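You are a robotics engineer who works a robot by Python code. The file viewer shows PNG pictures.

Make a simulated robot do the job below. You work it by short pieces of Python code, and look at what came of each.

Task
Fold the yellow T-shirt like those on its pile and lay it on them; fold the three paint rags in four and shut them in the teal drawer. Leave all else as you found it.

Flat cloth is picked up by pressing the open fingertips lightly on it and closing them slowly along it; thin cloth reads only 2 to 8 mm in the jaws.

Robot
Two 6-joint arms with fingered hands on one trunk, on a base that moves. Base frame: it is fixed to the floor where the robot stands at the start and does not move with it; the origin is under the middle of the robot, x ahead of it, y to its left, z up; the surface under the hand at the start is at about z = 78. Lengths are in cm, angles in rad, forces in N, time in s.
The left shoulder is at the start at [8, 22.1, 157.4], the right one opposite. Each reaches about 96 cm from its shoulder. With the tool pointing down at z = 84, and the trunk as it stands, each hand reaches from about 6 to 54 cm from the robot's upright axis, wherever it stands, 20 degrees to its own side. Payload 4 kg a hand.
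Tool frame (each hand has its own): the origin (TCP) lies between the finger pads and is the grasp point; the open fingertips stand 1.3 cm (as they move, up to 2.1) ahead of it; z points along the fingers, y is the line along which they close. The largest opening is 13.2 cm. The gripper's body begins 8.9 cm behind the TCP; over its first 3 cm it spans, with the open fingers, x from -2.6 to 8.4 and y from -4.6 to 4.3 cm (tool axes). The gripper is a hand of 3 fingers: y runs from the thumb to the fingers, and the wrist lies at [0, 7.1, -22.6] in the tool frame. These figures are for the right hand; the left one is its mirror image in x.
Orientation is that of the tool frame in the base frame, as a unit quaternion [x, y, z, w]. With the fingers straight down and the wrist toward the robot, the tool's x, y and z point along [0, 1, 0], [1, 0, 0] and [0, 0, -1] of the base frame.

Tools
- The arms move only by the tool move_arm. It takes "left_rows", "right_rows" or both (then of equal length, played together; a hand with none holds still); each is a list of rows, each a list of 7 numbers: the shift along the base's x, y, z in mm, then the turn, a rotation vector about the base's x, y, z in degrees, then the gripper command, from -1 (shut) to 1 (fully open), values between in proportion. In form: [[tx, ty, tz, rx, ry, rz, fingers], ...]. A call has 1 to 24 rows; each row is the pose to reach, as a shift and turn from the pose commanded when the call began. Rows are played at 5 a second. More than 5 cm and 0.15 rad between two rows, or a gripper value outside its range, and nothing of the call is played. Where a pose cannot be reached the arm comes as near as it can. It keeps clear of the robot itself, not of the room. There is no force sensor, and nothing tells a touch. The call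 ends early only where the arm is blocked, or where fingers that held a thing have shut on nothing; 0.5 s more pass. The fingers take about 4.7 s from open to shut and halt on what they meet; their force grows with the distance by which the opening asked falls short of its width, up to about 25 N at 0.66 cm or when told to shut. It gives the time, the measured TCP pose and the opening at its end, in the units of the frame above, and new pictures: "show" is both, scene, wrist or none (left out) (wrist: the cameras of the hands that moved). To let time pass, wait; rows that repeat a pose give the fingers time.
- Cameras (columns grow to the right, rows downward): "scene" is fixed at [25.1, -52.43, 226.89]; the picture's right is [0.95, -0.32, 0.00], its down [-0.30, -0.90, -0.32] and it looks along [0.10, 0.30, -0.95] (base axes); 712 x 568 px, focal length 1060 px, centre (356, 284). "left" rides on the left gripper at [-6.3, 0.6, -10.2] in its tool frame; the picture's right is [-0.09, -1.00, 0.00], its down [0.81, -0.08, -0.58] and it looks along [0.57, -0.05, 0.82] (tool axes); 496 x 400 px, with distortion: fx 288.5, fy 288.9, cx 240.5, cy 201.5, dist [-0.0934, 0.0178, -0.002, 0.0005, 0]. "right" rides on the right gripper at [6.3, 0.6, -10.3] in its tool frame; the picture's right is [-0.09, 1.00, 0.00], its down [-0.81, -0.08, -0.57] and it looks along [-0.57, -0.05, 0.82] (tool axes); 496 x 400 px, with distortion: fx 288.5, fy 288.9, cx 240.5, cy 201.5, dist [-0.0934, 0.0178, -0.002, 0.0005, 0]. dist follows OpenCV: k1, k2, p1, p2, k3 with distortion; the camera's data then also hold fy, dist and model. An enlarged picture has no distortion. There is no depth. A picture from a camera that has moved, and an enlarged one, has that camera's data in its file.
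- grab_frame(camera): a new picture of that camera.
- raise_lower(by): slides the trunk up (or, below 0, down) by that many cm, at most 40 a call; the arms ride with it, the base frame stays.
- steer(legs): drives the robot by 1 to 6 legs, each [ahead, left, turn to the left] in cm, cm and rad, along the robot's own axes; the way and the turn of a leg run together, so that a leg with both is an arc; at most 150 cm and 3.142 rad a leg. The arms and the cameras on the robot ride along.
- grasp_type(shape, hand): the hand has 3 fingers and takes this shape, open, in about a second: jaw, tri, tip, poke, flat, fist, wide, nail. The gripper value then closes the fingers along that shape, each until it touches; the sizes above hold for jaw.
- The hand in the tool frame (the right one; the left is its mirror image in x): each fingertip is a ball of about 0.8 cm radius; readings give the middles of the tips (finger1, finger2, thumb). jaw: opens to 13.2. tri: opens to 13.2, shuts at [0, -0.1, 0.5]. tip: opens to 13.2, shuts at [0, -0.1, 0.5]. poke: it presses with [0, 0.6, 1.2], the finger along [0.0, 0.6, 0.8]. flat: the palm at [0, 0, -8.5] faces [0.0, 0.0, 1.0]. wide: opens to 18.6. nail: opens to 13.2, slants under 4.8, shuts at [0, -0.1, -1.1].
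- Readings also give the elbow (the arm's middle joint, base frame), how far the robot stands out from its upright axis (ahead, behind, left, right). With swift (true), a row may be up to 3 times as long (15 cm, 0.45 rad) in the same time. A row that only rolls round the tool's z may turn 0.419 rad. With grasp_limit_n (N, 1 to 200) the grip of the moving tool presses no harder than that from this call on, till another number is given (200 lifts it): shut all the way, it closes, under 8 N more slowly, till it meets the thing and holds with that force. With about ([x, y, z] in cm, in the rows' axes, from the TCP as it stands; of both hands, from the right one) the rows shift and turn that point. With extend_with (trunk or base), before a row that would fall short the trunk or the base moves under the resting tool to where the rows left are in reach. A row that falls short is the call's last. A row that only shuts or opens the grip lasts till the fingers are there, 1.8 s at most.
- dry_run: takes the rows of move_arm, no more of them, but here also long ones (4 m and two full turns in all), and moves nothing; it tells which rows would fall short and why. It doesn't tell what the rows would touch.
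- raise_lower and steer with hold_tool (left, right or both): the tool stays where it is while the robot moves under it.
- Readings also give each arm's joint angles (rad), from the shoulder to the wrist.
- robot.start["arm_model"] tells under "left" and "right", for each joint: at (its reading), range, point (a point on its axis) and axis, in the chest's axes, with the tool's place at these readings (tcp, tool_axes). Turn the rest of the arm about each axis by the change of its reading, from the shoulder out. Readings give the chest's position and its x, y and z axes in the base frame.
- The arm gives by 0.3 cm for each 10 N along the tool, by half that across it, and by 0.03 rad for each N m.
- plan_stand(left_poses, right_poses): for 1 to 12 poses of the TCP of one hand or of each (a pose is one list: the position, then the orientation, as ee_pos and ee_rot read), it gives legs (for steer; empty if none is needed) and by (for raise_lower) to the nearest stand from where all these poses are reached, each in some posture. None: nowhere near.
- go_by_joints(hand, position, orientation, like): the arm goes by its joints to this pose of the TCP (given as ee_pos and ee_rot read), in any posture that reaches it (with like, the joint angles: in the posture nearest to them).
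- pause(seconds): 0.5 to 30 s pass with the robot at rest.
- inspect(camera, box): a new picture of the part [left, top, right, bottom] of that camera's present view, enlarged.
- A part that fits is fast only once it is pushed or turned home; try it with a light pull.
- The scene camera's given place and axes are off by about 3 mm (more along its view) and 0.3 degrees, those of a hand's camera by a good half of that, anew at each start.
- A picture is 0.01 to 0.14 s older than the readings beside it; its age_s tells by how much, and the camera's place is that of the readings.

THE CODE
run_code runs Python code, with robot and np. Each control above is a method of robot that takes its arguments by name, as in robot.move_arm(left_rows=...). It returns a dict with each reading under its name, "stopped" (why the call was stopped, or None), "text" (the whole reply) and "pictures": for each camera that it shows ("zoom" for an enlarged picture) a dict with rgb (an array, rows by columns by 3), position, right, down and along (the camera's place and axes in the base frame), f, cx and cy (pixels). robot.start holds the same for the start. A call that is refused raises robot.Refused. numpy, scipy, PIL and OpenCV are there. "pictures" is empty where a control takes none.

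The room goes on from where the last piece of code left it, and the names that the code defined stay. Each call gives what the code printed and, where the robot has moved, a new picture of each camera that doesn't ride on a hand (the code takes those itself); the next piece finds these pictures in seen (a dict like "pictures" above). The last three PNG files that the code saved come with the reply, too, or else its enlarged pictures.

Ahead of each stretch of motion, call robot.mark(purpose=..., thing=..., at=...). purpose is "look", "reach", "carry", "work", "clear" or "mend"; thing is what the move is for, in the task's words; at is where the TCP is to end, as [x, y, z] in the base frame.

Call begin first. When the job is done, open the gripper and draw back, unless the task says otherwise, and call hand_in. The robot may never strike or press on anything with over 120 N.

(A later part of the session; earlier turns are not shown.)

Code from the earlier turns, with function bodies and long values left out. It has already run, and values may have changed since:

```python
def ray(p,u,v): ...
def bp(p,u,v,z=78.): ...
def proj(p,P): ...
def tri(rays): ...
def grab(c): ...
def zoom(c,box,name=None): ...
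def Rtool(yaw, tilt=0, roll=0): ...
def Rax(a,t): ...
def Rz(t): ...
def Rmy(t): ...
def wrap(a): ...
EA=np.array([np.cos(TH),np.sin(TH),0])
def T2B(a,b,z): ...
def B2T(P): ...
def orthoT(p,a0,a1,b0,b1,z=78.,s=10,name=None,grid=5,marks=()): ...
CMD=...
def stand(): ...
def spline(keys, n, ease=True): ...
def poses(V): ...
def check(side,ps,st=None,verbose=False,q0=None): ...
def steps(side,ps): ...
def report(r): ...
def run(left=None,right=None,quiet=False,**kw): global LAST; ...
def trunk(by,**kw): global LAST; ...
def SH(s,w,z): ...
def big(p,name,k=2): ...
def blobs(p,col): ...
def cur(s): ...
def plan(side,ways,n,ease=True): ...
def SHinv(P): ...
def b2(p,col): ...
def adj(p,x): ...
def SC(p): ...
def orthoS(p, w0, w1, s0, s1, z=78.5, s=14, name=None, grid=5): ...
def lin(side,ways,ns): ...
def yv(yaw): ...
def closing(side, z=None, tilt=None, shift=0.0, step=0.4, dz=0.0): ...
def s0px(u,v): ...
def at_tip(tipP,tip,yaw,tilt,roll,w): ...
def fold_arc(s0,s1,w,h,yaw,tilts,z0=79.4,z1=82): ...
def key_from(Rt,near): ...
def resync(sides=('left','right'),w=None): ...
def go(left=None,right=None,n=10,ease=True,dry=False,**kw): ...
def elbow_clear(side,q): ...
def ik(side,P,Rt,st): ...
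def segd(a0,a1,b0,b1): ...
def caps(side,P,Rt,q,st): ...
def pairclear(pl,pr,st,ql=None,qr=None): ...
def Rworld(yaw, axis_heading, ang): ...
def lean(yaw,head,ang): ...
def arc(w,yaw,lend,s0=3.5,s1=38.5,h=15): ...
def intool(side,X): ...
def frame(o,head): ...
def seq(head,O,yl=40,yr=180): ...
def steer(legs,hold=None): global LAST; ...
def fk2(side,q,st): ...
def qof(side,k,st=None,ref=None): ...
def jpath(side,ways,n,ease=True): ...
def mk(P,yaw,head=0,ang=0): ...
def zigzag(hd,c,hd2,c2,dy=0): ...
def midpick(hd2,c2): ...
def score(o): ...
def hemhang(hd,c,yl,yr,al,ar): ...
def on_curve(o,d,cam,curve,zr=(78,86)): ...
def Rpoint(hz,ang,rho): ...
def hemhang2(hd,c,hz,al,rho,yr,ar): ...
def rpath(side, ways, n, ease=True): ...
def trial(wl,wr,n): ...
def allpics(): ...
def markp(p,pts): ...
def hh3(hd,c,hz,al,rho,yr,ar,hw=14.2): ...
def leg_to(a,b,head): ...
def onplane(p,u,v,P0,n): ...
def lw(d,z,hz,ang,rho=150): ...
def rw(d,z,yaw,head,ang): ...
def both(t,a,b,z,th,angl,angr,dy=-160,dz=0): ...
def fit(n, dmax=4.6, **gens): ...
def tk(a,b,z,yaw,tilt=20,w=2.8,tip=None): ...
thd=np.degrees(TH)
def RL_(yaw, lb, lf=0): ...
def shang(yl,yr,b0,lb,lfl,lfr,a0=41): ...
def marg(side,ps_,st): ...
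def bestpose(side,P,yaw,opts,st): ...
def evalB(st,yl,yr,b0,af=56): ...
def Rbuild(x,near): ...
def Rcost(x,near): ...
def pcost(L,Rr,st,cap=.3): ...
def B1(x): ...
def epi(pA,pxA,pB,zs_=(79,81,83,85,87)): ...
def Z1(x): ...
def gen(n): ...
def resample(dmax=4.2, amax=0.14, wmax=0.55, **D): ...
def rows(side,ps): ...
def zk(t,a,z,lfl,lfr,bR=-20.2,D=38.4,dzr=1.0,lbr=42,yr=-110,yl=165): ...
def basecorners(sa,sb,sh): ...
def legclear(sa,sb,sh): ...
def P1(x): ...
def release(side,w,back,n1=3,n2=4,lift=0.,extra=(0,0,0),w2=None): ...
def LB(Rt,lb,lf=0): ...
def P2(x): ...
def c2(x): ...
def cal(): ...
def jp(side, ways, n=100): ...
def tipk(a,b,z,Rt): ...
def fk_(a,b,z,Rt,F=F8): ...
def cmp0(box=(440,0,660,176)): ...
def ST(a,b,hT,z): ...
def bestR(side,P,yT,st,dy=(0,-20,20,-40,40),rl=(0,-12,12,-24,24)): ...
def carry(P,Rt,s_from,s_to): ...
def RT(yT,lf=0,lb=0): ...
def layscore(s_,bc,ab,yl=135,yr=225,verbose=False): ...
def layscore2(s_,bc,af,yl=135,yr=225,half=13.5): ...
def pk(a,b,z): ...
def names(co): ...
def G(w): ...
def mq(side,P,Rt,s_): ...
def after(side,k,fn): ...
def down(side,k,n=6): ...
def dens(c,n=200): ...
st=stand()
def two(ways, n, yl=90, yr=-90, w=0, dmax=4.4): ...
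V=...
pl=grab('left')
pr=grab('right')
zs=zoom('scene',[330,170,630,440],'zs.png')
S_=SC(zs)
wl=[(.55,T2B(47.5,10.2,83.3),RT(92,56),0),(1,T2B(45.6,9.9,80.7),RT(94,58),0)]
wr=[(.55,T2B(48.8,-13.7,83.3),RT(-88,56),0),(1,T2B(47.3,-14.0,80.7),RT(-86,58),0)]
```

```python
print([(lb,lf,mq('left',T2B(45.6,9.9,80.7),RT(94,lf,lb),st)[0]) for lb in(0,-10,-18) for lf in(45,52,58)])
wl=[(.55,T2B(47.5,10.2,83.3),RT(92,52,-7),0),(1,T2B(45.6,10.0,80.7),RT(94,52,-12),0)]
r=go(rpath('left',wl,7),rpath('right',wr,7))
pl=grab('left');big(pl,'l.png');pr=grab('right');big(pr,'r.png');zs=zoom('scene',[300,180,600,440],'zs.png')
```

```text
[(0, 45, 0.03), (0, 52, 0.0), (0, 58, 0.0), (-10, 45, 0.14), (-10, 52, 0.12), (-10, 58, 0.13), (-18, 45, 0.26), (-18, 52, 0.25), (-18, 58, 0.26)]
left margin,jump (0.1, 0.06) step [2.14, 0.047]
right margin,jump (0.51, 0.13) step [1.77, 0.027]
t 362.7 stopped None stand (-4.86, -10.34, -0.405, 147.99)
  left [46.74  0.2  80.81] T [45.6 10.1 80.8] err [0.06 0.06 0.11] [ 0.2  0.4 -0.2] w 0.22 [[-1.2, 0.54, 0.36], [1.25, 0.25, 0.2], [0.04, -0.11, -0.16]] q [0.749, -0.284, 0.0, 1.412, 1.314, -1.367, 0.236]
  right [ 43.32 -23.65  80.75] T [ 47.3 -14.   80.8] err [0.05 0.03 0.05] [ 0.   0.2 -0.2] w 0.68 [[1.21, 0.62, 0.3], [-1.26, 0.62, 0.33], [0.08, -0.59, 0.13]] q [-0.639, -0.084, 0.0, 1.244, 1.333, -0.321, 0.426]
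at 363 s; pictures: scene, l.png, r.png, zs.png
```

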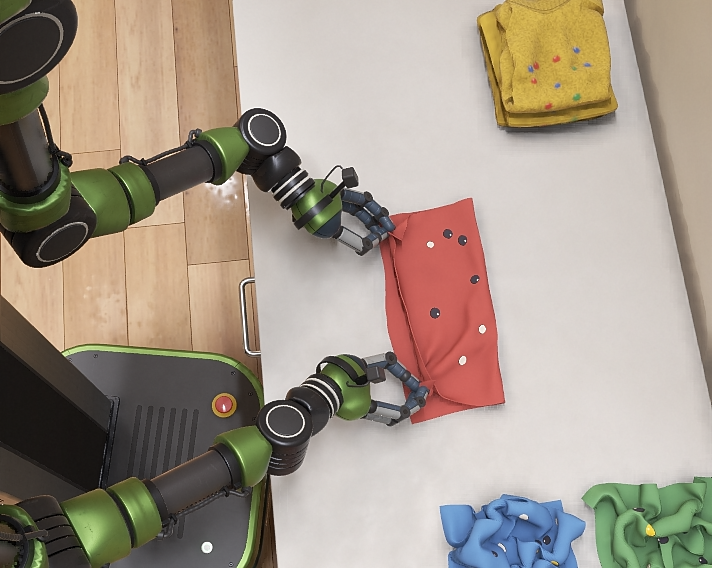

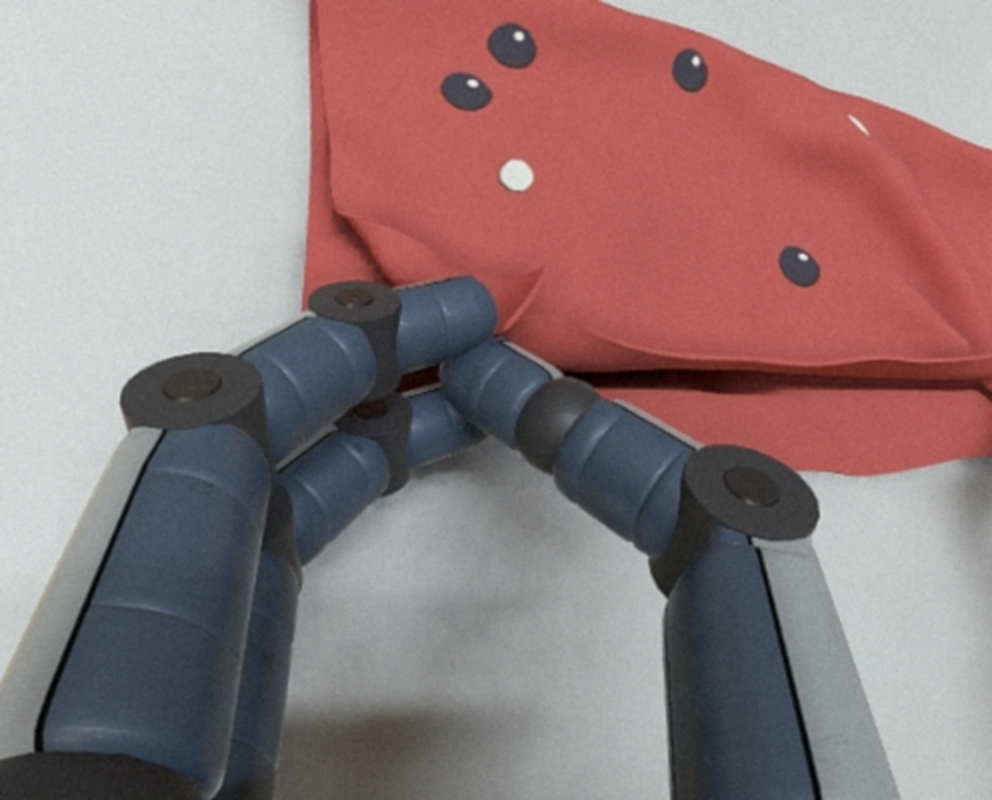

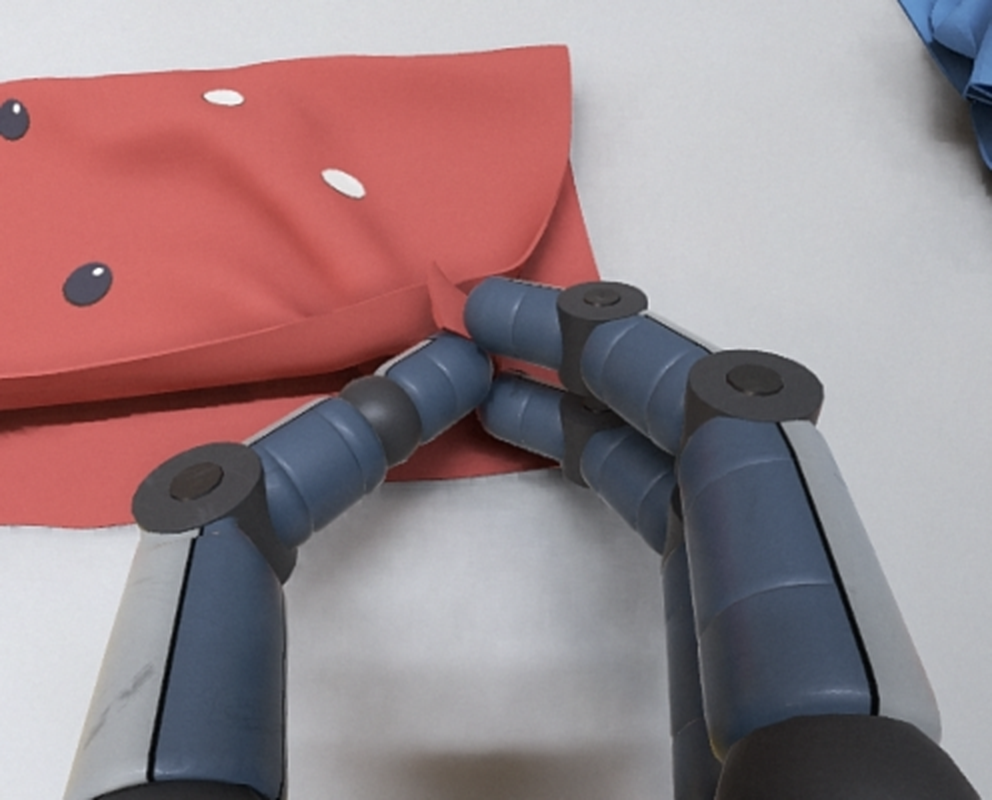

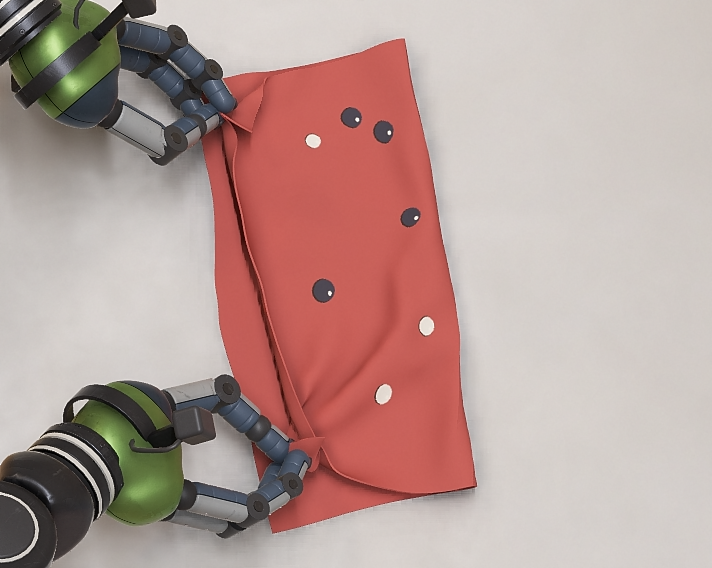

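```python
S_=SC(zs)
for nm,c,px,z in[('foldL',S_,(404,39),78.7),('NR',S_,(272,533),78.2),('foldR',S_,(476,488),78.7),('edge mid',S_,(215,270),78.2),('fold mid',S_,(447,270),78.7),('edge L',S_,(203,145),78.2),('side L',S_,(226,76),78.2)]:print(nm,B2T(bp(c,*px,z)).round(1))
for nm,rs in[('R tip',[(S_,326,437),(pr,432/2,260/2)]),('L tip',[(S_,252,133),(pl,544/2,266/2)]),('L kink',[(S_,266,80),(pl,334/2,211/2)])]:
    X,e=tri([ray(*q) for q in rs]);print(nm,B2T(X).round(1),np.round(e,2))
epi(S_,(257,270),pr,(79,80,81))
```

```text
foldL [59.9 14.9 78.7]
NR [ 46.4 -18.3  78.2]
foldR [ 60.  -16.9  78.7]
edge mid [44.9 -0.1 78.2]
fold mid [60.3 -2.  78.7]
edge L [45.2  8.9 78.2]
side L [47.4 13.7 78.2]
R tip [ 50.6 -12.8  80. ] [0.06 0.06]
L tip [48.4  8.5 80.6] [0.03 0.03]
L kink [50.2 13.2 78.4] [0.19 0.19]
   z 79 [47.7 -0.7 79. ] [-16. 199.]
   z 80 [47.6 -1.  80. ] [-28. 192.]
   z 81 [47.5 -1.3 81. ] [-41. 184.]
at 363 s; pictures: none, as the robot has not moved
```

```python
def letgo(side,w=3.,back=3.,up=1.,shift=.6,n1=5,n2=3):
    k=np.array(cur(side),float);Rt=CMD[side]['R'];k1=k.copy();k1[6]=w;k1[:3]+=Rt[:,1]*[1,1,0]*shift
    k2=k1.copy();k2[:3]+=-back*Rt[:,2]+[0,0,up]
    return lin(side,[k1,k2],[n1,n2])
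VL=letgo('left');VR=letgo('right')
robot.mark(purpose='clear',thing='red paint rag',at=[float(x) for x in VR[-1][:3]])
r=go(VL,VR)
pl=grab('left');big(pl,'l.png');pr=grab('right');big(pr,'r.png');zs=zoom('scene',[300,180,600,440],'zs.png')
```

```text
left margin,jump (0.04, 0.05) step [1.23, 0.0]
right margin,jump (0.48, 0.09) step [1.21, 0.0]
t 365.7 stopped None stand (-4.86, -10.34, -0.405, 147.99)
  left [44.58  1.76 83.6 ] T [43.2 11.1 83.6] err [-0.07  0.03  0.11] [ 0.1  0.6 -0.3] w 2.86 [[-1.26, 2.32, 0.48], [1.34, 2.33, 0.49], [-0.05, -2.42, 0.5]] q [0.852, -0.354, 0.0, 1.555, 1.265, -1.478, 0.283]
  right [ 40.68 -23.68  83.21] T [ 44.8 -14.5  83.2] err [-0.    0.05 -0.08] [ 0.   0.2 -0.2] w 2.97 [[1.21, 2.28, 0.53], [-1.26, 2.2, 0.54], [0.0, -2.45, 0.41]] q [-0.66, -0.183, 0.0, 1.421, 1.103, -0.328, 0.677]
at 366 s; pictures: scene, l.png, r.png, zs.png
```

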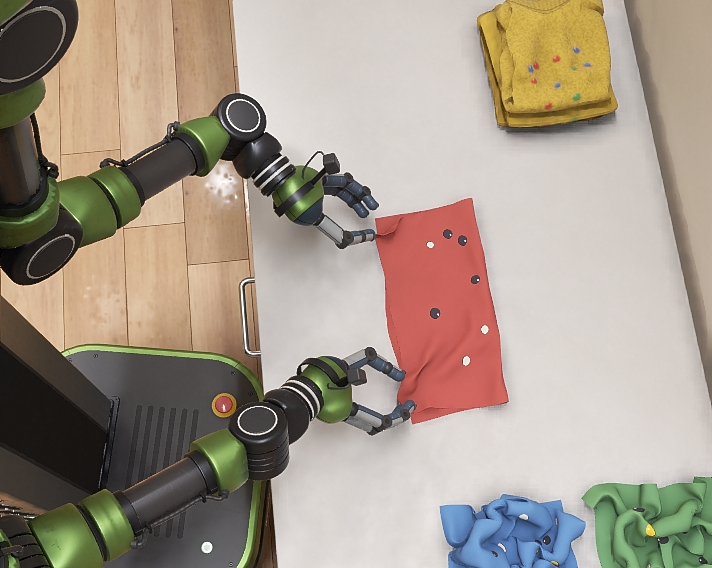

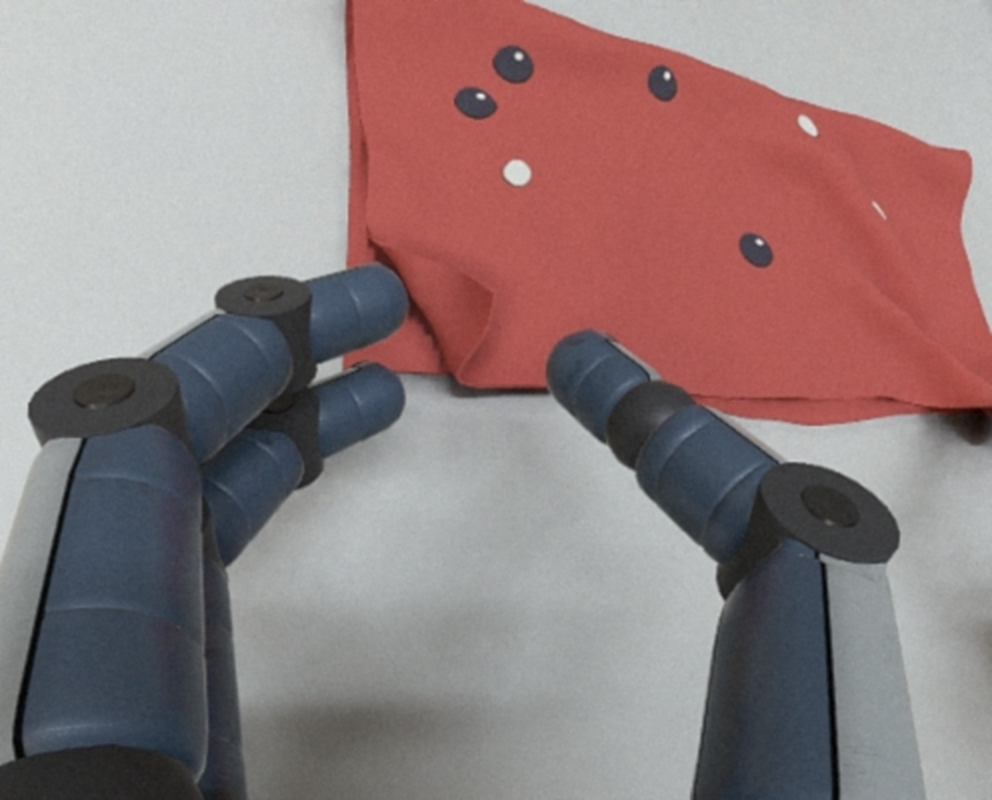

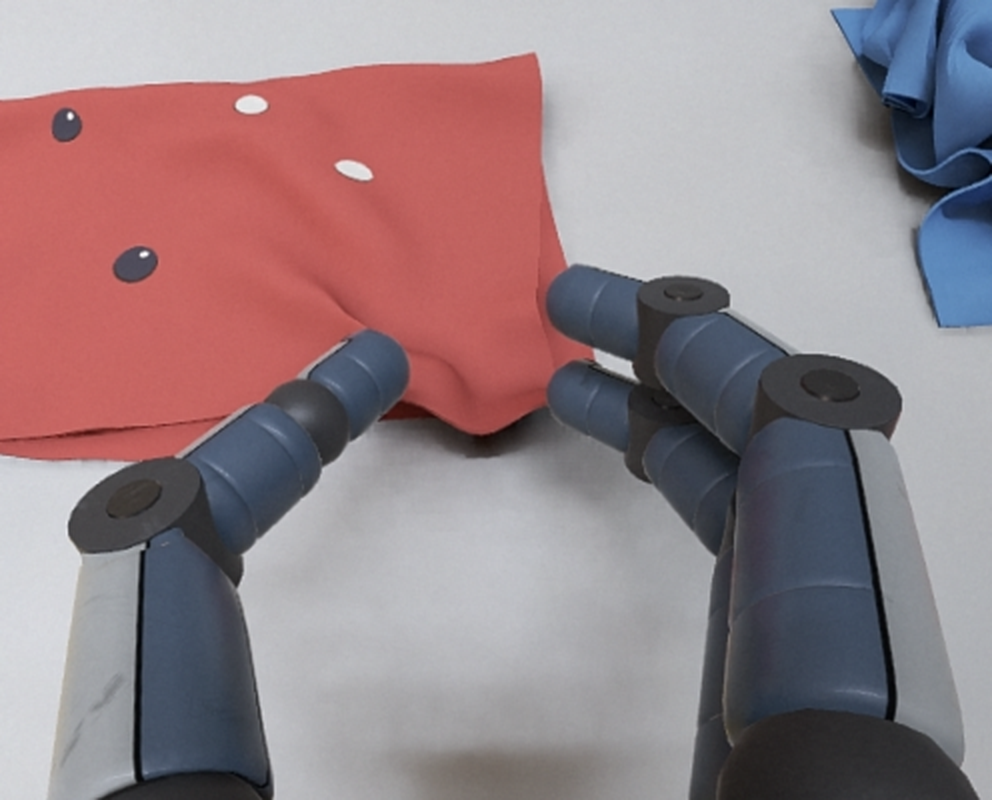

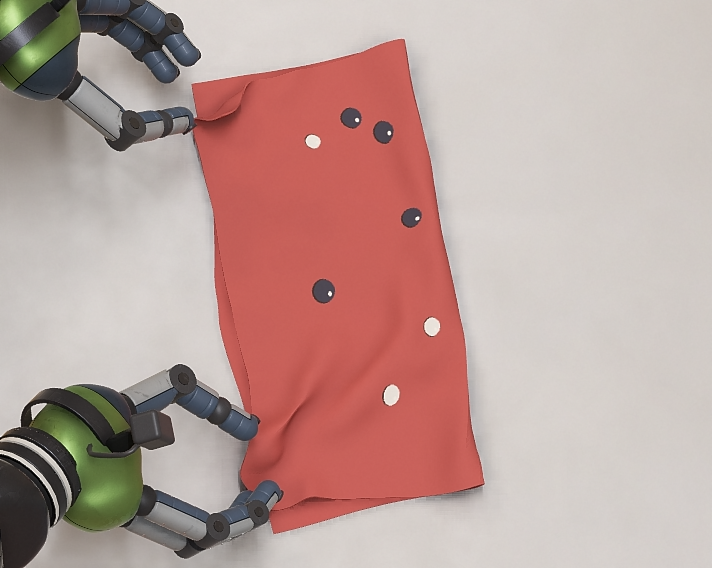

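```python
def pm(s_,items):
    out=[]
    for (a,bl,br,z,lfs) in items:
        row=[]
        for s,b,y in(('left',bl,90),('right',br,-90)):
            best=-9
            for lf in lfs:
                for dy in(0,15,-15):
                    o=ik(s,T2B(a,b,z),RT(y+dy*(1 if s=='left' else -1),lf),s_)
                    if o:best=max(best,round(float(o[0][1])-abs(dy)/500,2))
            row.append(best)
        out.append(min(row))
    return out
blue=[(50,-32,-46,79.3,(25,)),(46,-23,-47,104,(10,25)),(26,-23,-47,93,(0,15)),(43,-23,-47,80.3,(-5,))]
green=[(70,-34,-46,79.3,(25,)),(66,-23,-47,104,(10,25)),(44,-23,-47,93,(0,15)),(61,-23,-47,80.3,(0,))]
for nm,it in(('blue',blue),('green',green)):
    res=[]
    for a in(-16,-12,-8,-4,0):
        for b in(-35,-28,-20):
            for h in(0,-10,-20):
                if legclear(a,b,h+thd)[0]<2.5:continue
                for z in(132,138,144,150,156):
                    m=pm(ST(a,b,h,z),it);res.append((min(m),a,b,h,z,m))
    res.sort(key=lambda x:-x[0]);print(nm);[print('  ',x) for x in res[:14]]
```

```text
blue
   (0.36, -16, -28, -10, 144, [0.57, 0.46, 0.36, 0.49])
   (0.36, -4, -35, 0, 156, [0.58, 0.5, 0.36, 0.71])
   (0.35, -16, -35, 0, 144, [0.7, 0.5, 0.35, 0.63])
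   (0.34, -16, -35, 0, 150, [0.34, 0.64, 0.41, 0.42])
   (0.34, -12, -35, 0, 150, [0.58, 0.6, 0.34, 0.66])
   (0.34, -4, -35, 0, 150, [0.71, 0.43, 0.34, 0.69])
   (0.33, -12, -35, 0, 144, [0.88, 0.48, 0.33, 0.59])
   (0.33, -12, -28, -10, 150, [0.45, 0.53, 0.33, 0.42])
   (0.3, -12, -28, -10, 144, [0.78, 0.4, 0.3, 0.56])
   (0.3, -12, -20, -20, 144, [0.51, 0.38, 0.3, 0.42])
   (0.29, -16, -35, -10, 144, [0.56, 0.46, 0.29, 0.48])
   (0.29, -16, -20, -10, 144, [0.51, 0.38, 0.29, 0.42])
   (0.29, -8, -35, 0, 150, [0.77, 0.48, 0.29, 0.71])
   (0.29, -8, -35, 0, 156, [0.37, 0.6, 0.29, 0.52])
green
   (0.36, -4, -35, 0, 138, [0.49, 0.45, 0.36, 0.61])
   (0.3, -4, -28, 0, 138, [0.3, 0.38, 0.3, 0.53])
   (0.3, -4, -28, -10, 138, [0.3, 0.45, 0.33, 0.49])
   (0.27, -8, -35, 0, 132, [0.48, 0.4, 0.27, 0.54])
   (0.26, -4, -35, -10, 138, [0.28, 0.39, 0.26, 0.48])
   (0.25, -4, -35, 0, 132, [0.74, 0.34, 0.25, 0.47])
   (0.22, -8, -35, -10, 132, [0.22, 0.33, 0.23, 0.4])
   (0.22, -8, -28, -10, 132, [0.24, 0.39, 0.22, 0.41])
   (0.21, -4, -20, -10, 138, [0.21, 0.38, 0.21, 0.41])
   (0.21, 0, -28, -20, 138, [0.29, 0.37, 0.21, 0.48])
   (0.2, 0, -20, -20, 138, [0.2, 0.39, 0.21, 0.41])
   (0.19, -4, -28, -10, 132, [0.6, 0.34, 0.19, 0.47])
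   (0.18, 0, -20, -10, 138, [0.56, 0.32, 0.18, 0.47])
   (0.17, -8, -28, 0, 132, [0.28, 0.34, 0.17, 0.46])
at 366 s; pictures: none, as the robot has not moved
```

```python
st=stand();s2=ST(-5,-35,0,148)
PL,RLt=carry(T2B(50,-30,88),RT(90,25),s2,st);PR,RRt=carry(T2B(49,-46.5,88),RT(-90,25),s2,st)
print(B2T(PL).round(1),B2T(PR).round(1))
V=fit(6,left=lambda n:rpath('left',[(1,PL,RLt,2.2)],n),right=lambda n:rpath('right',[(1,PR,RRt,2.2)],n));print(len(V['left']),pairclear(poses(V['left']),poses(V['right']),st))
lg=leg_to(-5,-35,thd);print(lg,legclear(-5,-35,thd),legclear(-4,-23,thd-5))
robot.mark(purpose='reach',thing='blue paint rag (two near corners)',at=[float(x) for x in T2B(49,-46,79.5)])
r=go(V['left'],V['right']);r=steer([lg]);cal()
pl=grab('left');big(pl,'l.png');pr=grab('right');big(pr,'r.png')
```

```text
[ 52.4 -16.7  88. ] [ 48.2 -32.7  88. ]
9 ((5.2, 8, 'f2', 'f2'), -0.02, 0.44)
[-0.13535171681268088, -24.026896119673786, 0.19206983125669183] (np.float64(3.5), np.float64(-4.600000000000001)) (np.float64(4.771826650943851), np.float64(-2.0996920648907356))
left margin,jump (-0.02, 0.22) step [4.23, 0.08]
right margin,jump (0.44, 0.14) step [2.72, 0.09]
Traceback (most recent call last):
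  File "code242", line 8, in <module>
    r=go(V['left'],V['right']);r=steer([lg]);cal()
  File "code35", line 20, in go
    assert ok or force,'kinematics'
           ^^^^^^^^^^^
AssertionError: kinematics
at 366 s; pictures: scene
```

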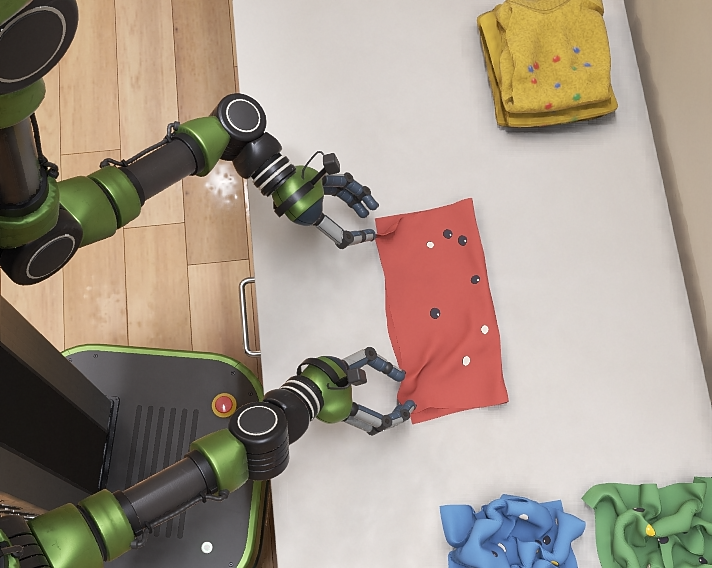

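```python
V=fit(6,left=lambda n:rpath('left',[(.35,T2B(49,5,86.5),RT(88,38,-8),2.6),(1,PL,RLt,2.2)],n),right=lambda n:rpath('right',[(1,PR,RRt,2.2)],n))
r=go(V['left'],V['right']);r=steer([lg]);cal()
pl=grab('left');big(pl,'l.png');pr=grab('right');big(pr,'r.png')
```

```text
left margin,jump (0.04, 0.18) step [4.24, 0.088]
right margin,jump (0.43, 0.12) step [2.12, 0.07]
t 368.5 stopped None stand (-4.87, -10.34, -0.405, 147.99)
  left [ 47.62 -27.37  88.14] T [ 52.3 -16.7  88.1] err [-0.04  0.05  0.15] [ 0.1  0.3 -0.1] w 2.29 [[-1.23, 1.91, 0.52], [1.17, 1.86, 0.45], [0.01, -1.86, 0.43]] q [-0.262, 0.021, 0.0, 1.606, 0.641, -1.117, 1.538]
  right [ 40.22 -42.2   87.95] T [ 48.2 -32.7  88. ] err [-0.02 -0.01 -0.04] [ 0.   0.2 -0.1] w 2.27 [[1.2, 1.85, 0.56], [-1.23, 1.91, 0.46], [0.04, -1.99, 0.44]] q [-0.093, -0.037, 0.0, 1.663, 0.705, -1.223, 1.395]
t 370.9 stopped None stand (-12.32, -32.94, -0.215, 147.99)
  left [ 42.44 -40.21  88.13] T [ 50.  -30.3  88.1] err [-0.05 -0.42  0.14] [ 0.1  0.2 -0. ] w 2.29 [[-1.23, 1.91, 0.52], [1.17, 1.86, 0.45], [0.01, -1.86, 0.43]] q [-0.262, 0.021, 0.0, 1.606, 0.641, -1.117, 1.538]
  right [ 37.99 -56.12  87.92] T [ 49.  -46.8  87.9] err [-0.   -0.43 -0.07] [ 0.1  0.2 -0. ] w 2.27 [[1.2, 1.85, 0.56], [-1.23, 1.91, 0.46], [0.04, -1.99, 0.44]] q [-0.094, -0.035, 0.0, 1.662, 0.703, -1.222, 1.396]
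at 371 s; pictures: scene, l.png, r.png
```

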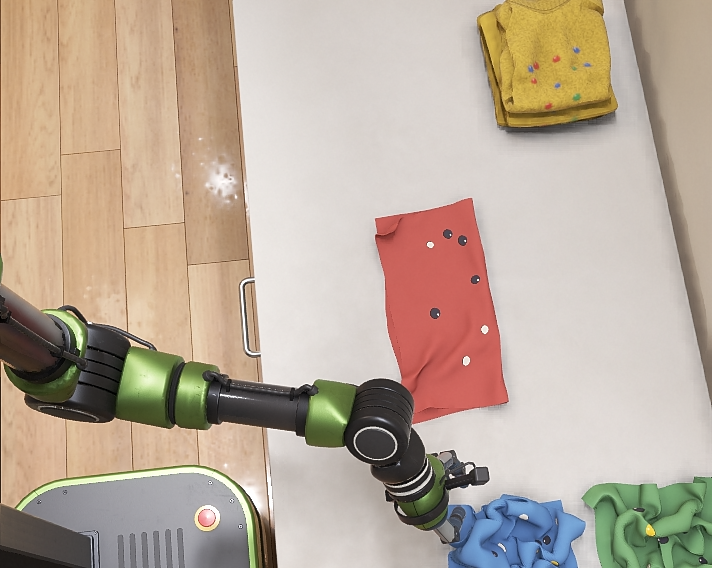

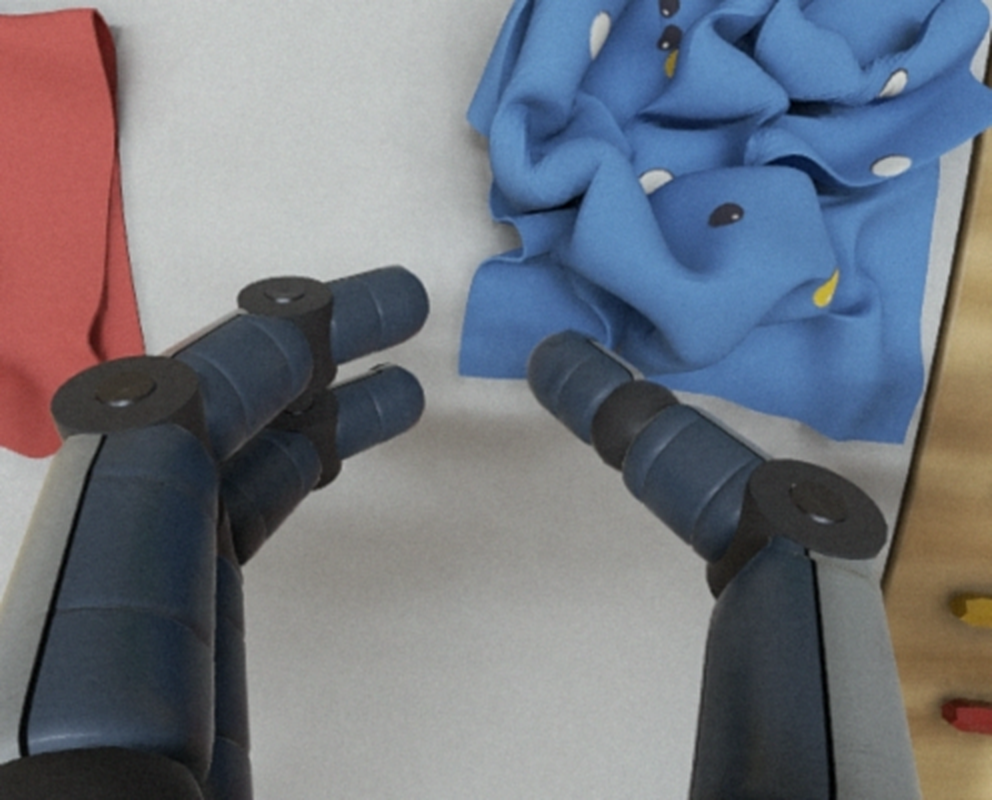

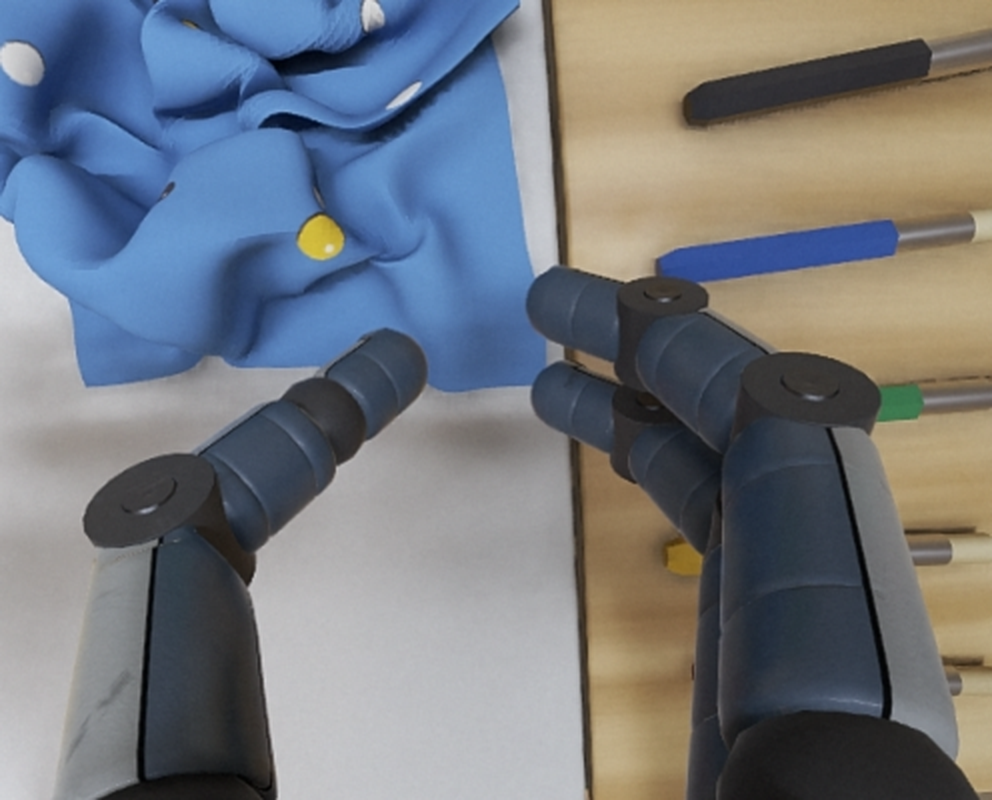

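```python
for nm,rs in[('NL',[(pl,459/2,376/2),(pr,85/2,386/2)]),('bump',[(pl,835/2,440/2),(pr,440/2,391/2)]),('yellow dab',[(pl,826/2,289/2),(pr,321/2,236/2)])]:
    X,e=tri([ray(*q) for q in rs]);print(nm,B2T(X).round(1),np.round(e,2))
for nm,c,px in[('NL',pl,(459,376)),('NLside',pl,(467,300)),('NLedge',pl,(525,379)),('NL',pr,(85,386)),('NLedge',pr,(180,372)),('NR',pl,(903,443)),('NRside',pr,(546,350)),('NRedge',pr,(520,386)),('NRedge',pr,(320,367)),('blue brush',pr,(657,268)),('black brush',pr,(683,108)),('yellow brush',pr,(665,555)),('red brush',pl,(943,715))]:print(nm,B2T(bp(c,px[0]/2,px[1]/2,78.2)).round(1))
zl=zoom('left',[200,90,340,210],'zl.png');zr=zoom('right',[160,110,300,220],'zr.png')
```

```text
NL [ 48.4 -30.   77.9] [0.01 0.01]
bump [ 47.2 -44.9  79.2] [0.01 0.01]
yellow dab [ 52.8 -41.9  81.5] [0. 0.]
NL [ 48.5 -30.   78.2]
NLside [ 51.3 -30.1  78.2]
NLedge [ 48.5 -32.5  78.2]
NL [ 48.5 -30.3  78.2]
NLedge [ 48.7 -34.5  78.2]
NR [ 47.1 -48.9  78.2]
NRside [ 48.3 -48.9  78.2]
NRedge [ 47.  -47.8  78.2]
NRedge [ 48.4 -40.3  78.2]
blue brush [ 51.  -53.2  78.2]
black brush [ 56.5 -54.4  78.2]
yellow brush [ 39.7 -53.2  78.2]
red brush [ 33.6 -54.8  78.2]
at 371 s; pictures: zl.png, zr.png
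```

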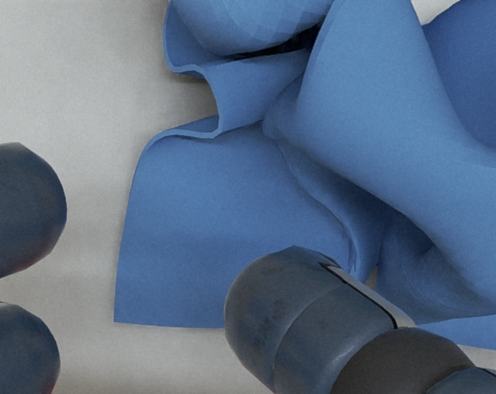

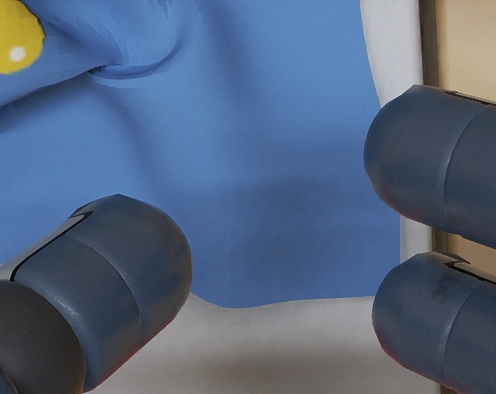

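```python
st=stand()
for cz in(148,156):
  s_=(st[0],st[1],st[2],cz)
  for a,z in[(50,79.3),(46,104),(36,100),(27,93),(35,90),(43,81)]:
    print(cz,a,z,[(y,[mq('right',T2B(a,-46.5,z),RT(-y,lf),s_)[0] for lf in(25,10,-5,-20,-35,-50)]) for y in(90,110,130)])
```

```text
148 50 79.3 [(90, [0.7, 0.76, 0.61, -9, -9, -9]), (110, [0.62, 0.82, 0.76, 0.35, -9, -9]), (130, [0.56, 0.73, 0.81, 0.55, -9, -9])]
148 46 104 [(90, [0.41, 0.19, 0.03, -0.08, -0.15, -0.18]), (110, [0.38, 0.4, 0.2, 0.06, -0.03, -0.08]), (130, [0.36, 0.44, 0.34, 0.16, 0.05, -0.03])]
148 36 100 [(90, [0.26, 0.28, 0.07, -0.06, -0.16, -0.21]), (110, [0.24, 0.3, 0.27, 0.09, -0.04, -0.12]), (130, [0.24, 0.27, 0.38, 0.21, 0.05, -0.06])]
148 27 93 [(90, [0.3, 0.29, 0.27, 0.08, -0.05, -0.14]), (110, [0.31, 0.31, 0.29, 0.26, 0.1, -0.02]), (130, [0.32, 0.29, 0.32, 0.35, 0.21, 0.07])]
148 35 90 [(90, [0.28, 0.33, 0.3, 0.13, 0.02, -0.04]), (110, [0.3, 0.3, 0.42, 0.31, 0.17, 0.09]), (130, [0.38, 0.31, 0.38, 0.46, 0.29, 0.18])]
148 43 81 [(90, [0.42, 0.6, 0.51, 0.38, 0.07, -9]), (110, [0.37, 0.52, 0.72, 0.56, 0.44, -9]), (130, [0.35, 0.46, 0.65, 0.63, 0.58, -9])]
156 50 79.3 [(90, [0.61, 0.45, -9, -9, -9, -9]), (110, [0.64, 0.55, 0.19, -9, -9, -9]), (130, [0.65, 0.62, 0.4, -9, -9, -9])]
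156 46 104 [(90, [0.5, 0.37, 0.19, 0.07, 0.0, 0.02]), (110, [0.42, 0.59, 0.38, 0.23, 0.13, 0.1]), (130, [0.38, 0.55, 0.53, 0.35, 0.23, 0.17])]
156 36 100 [(90, [0.27, 0.36, 0.25, 0.09, -0.01, -0.07]), (110, [0.29, 0.31, 0.46, 0.27, 0.13, 0.05]), (130, [0.36, 0.31, 0.41, 0.41, 0.25, 0.13])]
156 27 93 [(90, [0.39, 0.29, 0.3, 0.25, 0.11, 0.02]), (110, [0.47, 0.34, 0.29, 0.37, 0.27, 0.16]), (130, [0.47, 0.44, 0.32, 0.34, 0.41, 0.27])]
156 35 90 [(90, [0.28, 0.34, 0.48, 0.31, 0.21, 0.2]), (110, [0.3, 0.31, 0.43, 0.5, 0.36, 0.31]), (130, [0.35, 0.31, 0.39, 0.57, 0.5, 0.41])]
156 43 81 [(90, [0.53, 0.72, 0.64, 0.05, -9, -9]), (110, [0.47, 0.62, 0.76, 0.41, -9, -9]), (130, [0.44, 0.55, 0.76, 0.57, -9, -9])]
at 371 s; pictures: none, as the robot has not moved
```

```python
def pinchkey(side,a,b,yT,lf,w,zc=78.68,near=True):
    # the lower finger's tip at (a,b); the thumb levelled with it
    d=w+1.65;tilt=np.degrees(np.arctan((1.2*np.sin(np.radians(abs(lf)))+.1)/d))*.9
    Rt=LB(Rtool(yT+thd,tilt,0),0,lf);f=[Rt@[x,w/2+.8,.52] for x in(-1.2,1.2)];f=min(f,key=lambda v:v@EA if near else -v@EA)
    P=T2B(a,b,zc)-f;print(side,'TCP',B2T(P).round(2),'thumb',B2T(P+Rt@[0,-w/2-.87,.42]).round(2))
    return [*P,*key_from(Rt,cur(side)[3:6]),w]
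kl=pinchkey('left',49.2,-30.15,92,15,1.9);kr=pinchkey('right',47.8,-48.7,-92,15,1.6)
VL=down('left',kl,7);VR=down('right',kr,7)
def closeN(side,k,n):return np.array([[*k[:6],k[6]*(1-(i+1)/n)] for i in range(n)]+[[*k[:6],0]])
VL=np.vstack([VL,closeN('left',kl,5)]);VR=np.vstack([VR,closeN('right',kr,5)])
print(pairclear(poses(VL),poses(VR),st))
r=go(VL,VR)
pl=grab('left');big(pl,'l.png');pr=grab('right');big(pr,'r.png')
```

```text
left TCP [ 50.33 -31.9   79.33] thumb [ 50.55 -33.67  78.76]
right TCP [ 48.93 -47.09  79.33] thumb [ 49.14 -45.48  78.76]
((3.1, 3, 'f2', 'f2'), 0.67, 0.61)
left margin,jump (0.67, 0.11) step [2.16, 0.08]
right margin,jump (0.61, 0.09) step [2.03, 0.081]
t 375.3 stopped None stand (-12.32, -32.93, -0.215, 148.0)
  left [ 42.46 -41.69  79.43] T [ 50.3 -31.8  79.4] err [0.01 0.13 0.1 ] [-0.1  0.1  0.1] w 0.31 [[-1.2, 0.23, 0.18], [1.28, 0.21, 0.17], [-0.02, -0.22, -0.15]] q [-0.326, 0.187, 0.0, 1.197, 0.571, -0.997, 1.635]
  right [ 37.87 -56.27  79.65] T [ 48.9 -47.   79.6] err [0.   0.1  0.32] [-0.1  0.5 -0.2] w 0.0 [[1.22, 0.2, 0.58], [-1.23, 0.09, 0.4], [0.11, -0.34, 0.38]] q [-0.145, 0.094, 0.0, 1.326, 0.599, -1.133, 1.491]
at 375 s; pictures: scene, l.png, r.png
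```

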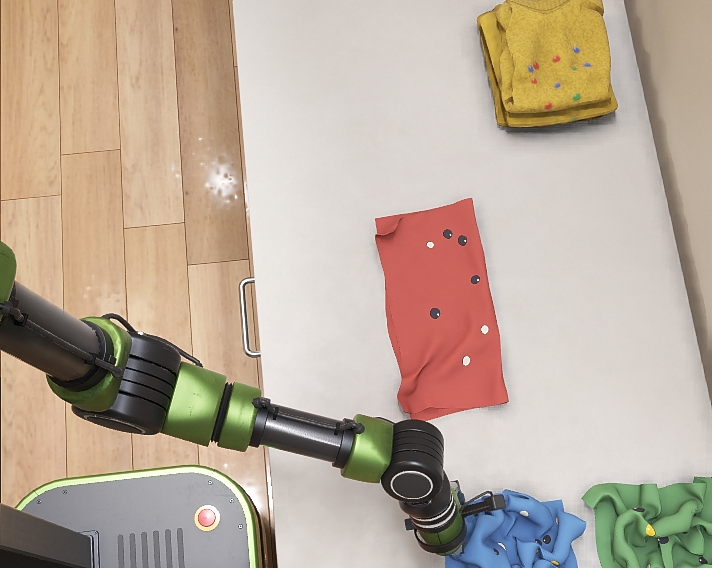

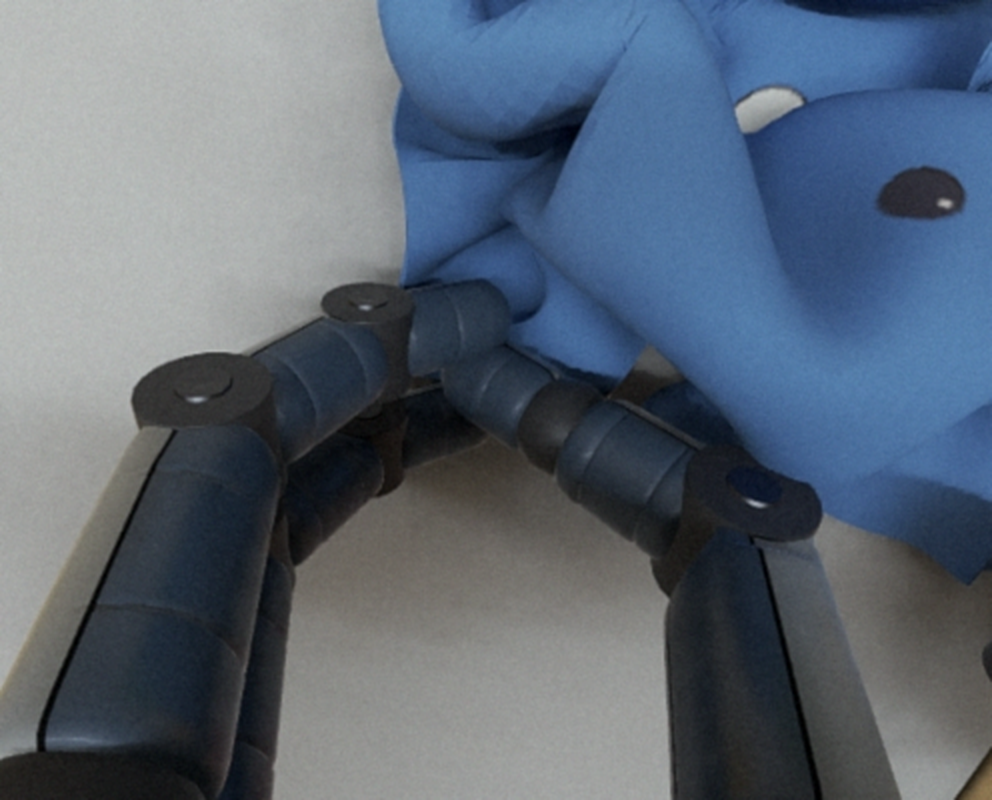

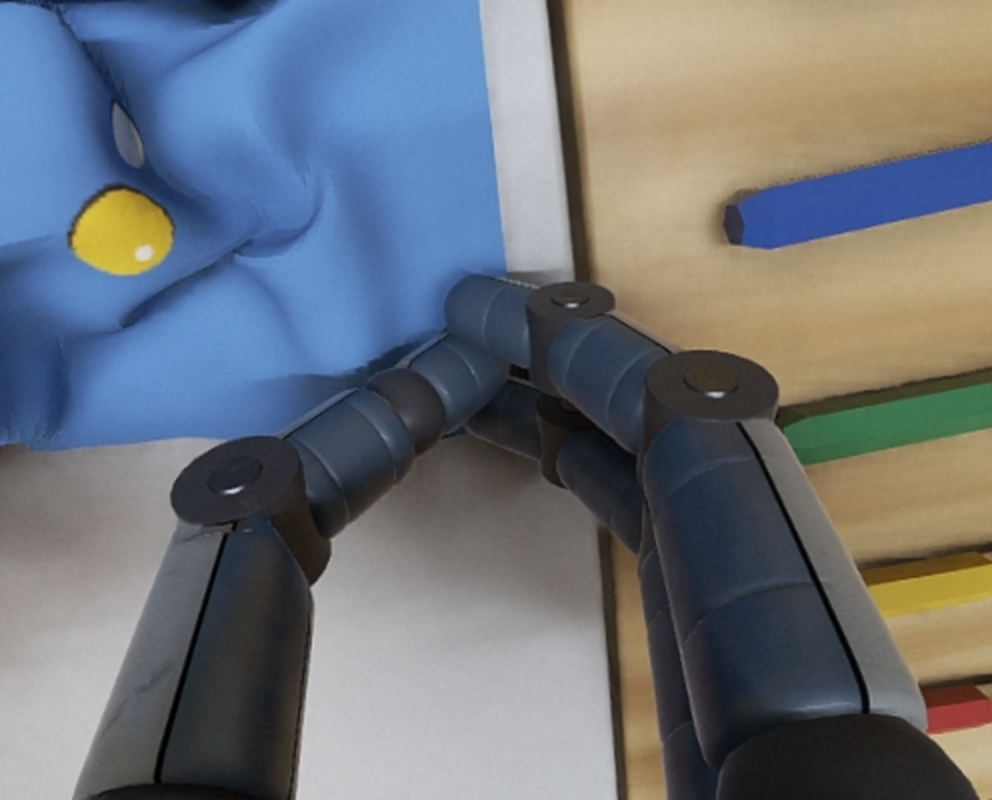

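```python
zr=zoom('right',[170,110,310,250],'zr.png');zl=zoom('left',[170,100,330,250],'zl.png');zl2=zoom('left',[400,220,496,330],'zl2.png')
print([B2T(bp(pr,u/2,v/2,78.2)).round(1) for u,v in[(503,270),(482,0),(200,440),(465,433),(590,400)]])
```

```text
[array([ 50.6, -48. ,  78.2]), array([ 55.9, -48.3,  78.2]), array([ 47.9, -40.2,  78.2]), array([ 47. , -46.5,  78.2]), array([ 47.2, -49.6,  78.2])]
at 375 s; pictures: zr.png, zl.png, zl2.png
```

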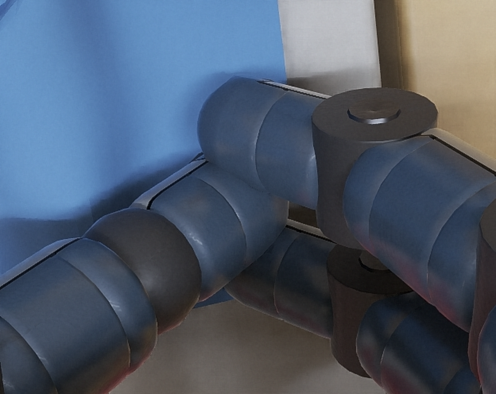

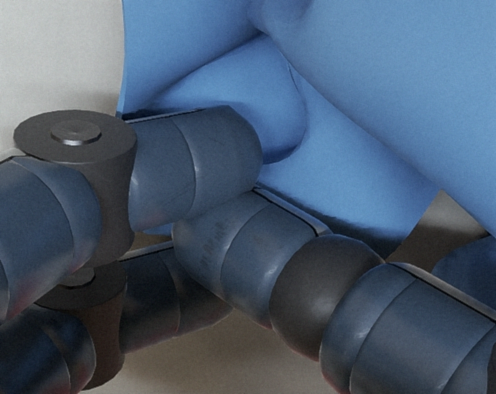

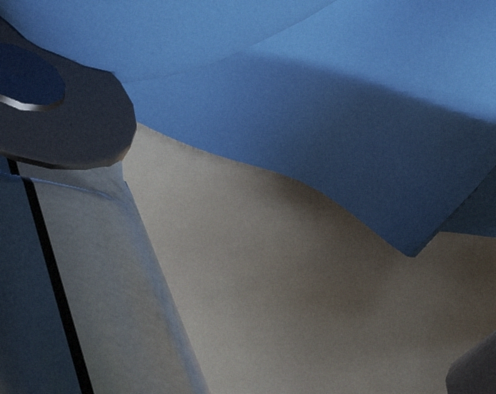

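```python
k1=np.array(cur('right'));k1[2]+=1.2
k2=[*T2B(48.5,-45.8,81.6),-92+thd,1.8,-3,2.2]
robot.mark(purpose='mend',thing='blue paint rag (pinch its right corner again)',at=[float(x) for x in T2B(48.5,-45.8,79.15)])
r=go(None,np.vstack([k1,spline([(0,k1),(1,k2)],4,False)]))
pr=grab('right');big(pr,'r.png');zr=zoom('right',[170,110,310,250],'zr.png')
```

```text
right margin,jump (0.58, 0.07) step [1.2, 0.081]
t 377.0 stopped None stand (-12.31, -32.93, -0.215, 147.99)
  left [ 42.47 -41.68  79.43] T [ 50.3 -31.8  79.4] err [0.02 0.14 0.1 ] [-0.   0.1  0.2] w 0.31 [[-1.2, 0.23, 0.18], [1.28, 0.21, 0.17], [-0.02, -0.22, -0.15]] q [-0.328, 0.185, 0.0, 1.203, 0.571, -0.998, 1.639]
  right [ 37.72 -54.88  81.61] T [ 48.5 -45.7  81.6] err [-0.01  0.13  0.01] [-0.2  0.1 -0.1] w 2.18 [[1.2, 1.92, 0.5], [-1.23, 1.85, 0.43], [0.0, -2.07, 0.39]] q [-0.112, 0.265, 0.0, 1.171, 0.672, -1.417, 1.635]
at 377 s; pictures: scene, r.png, zr.png
```

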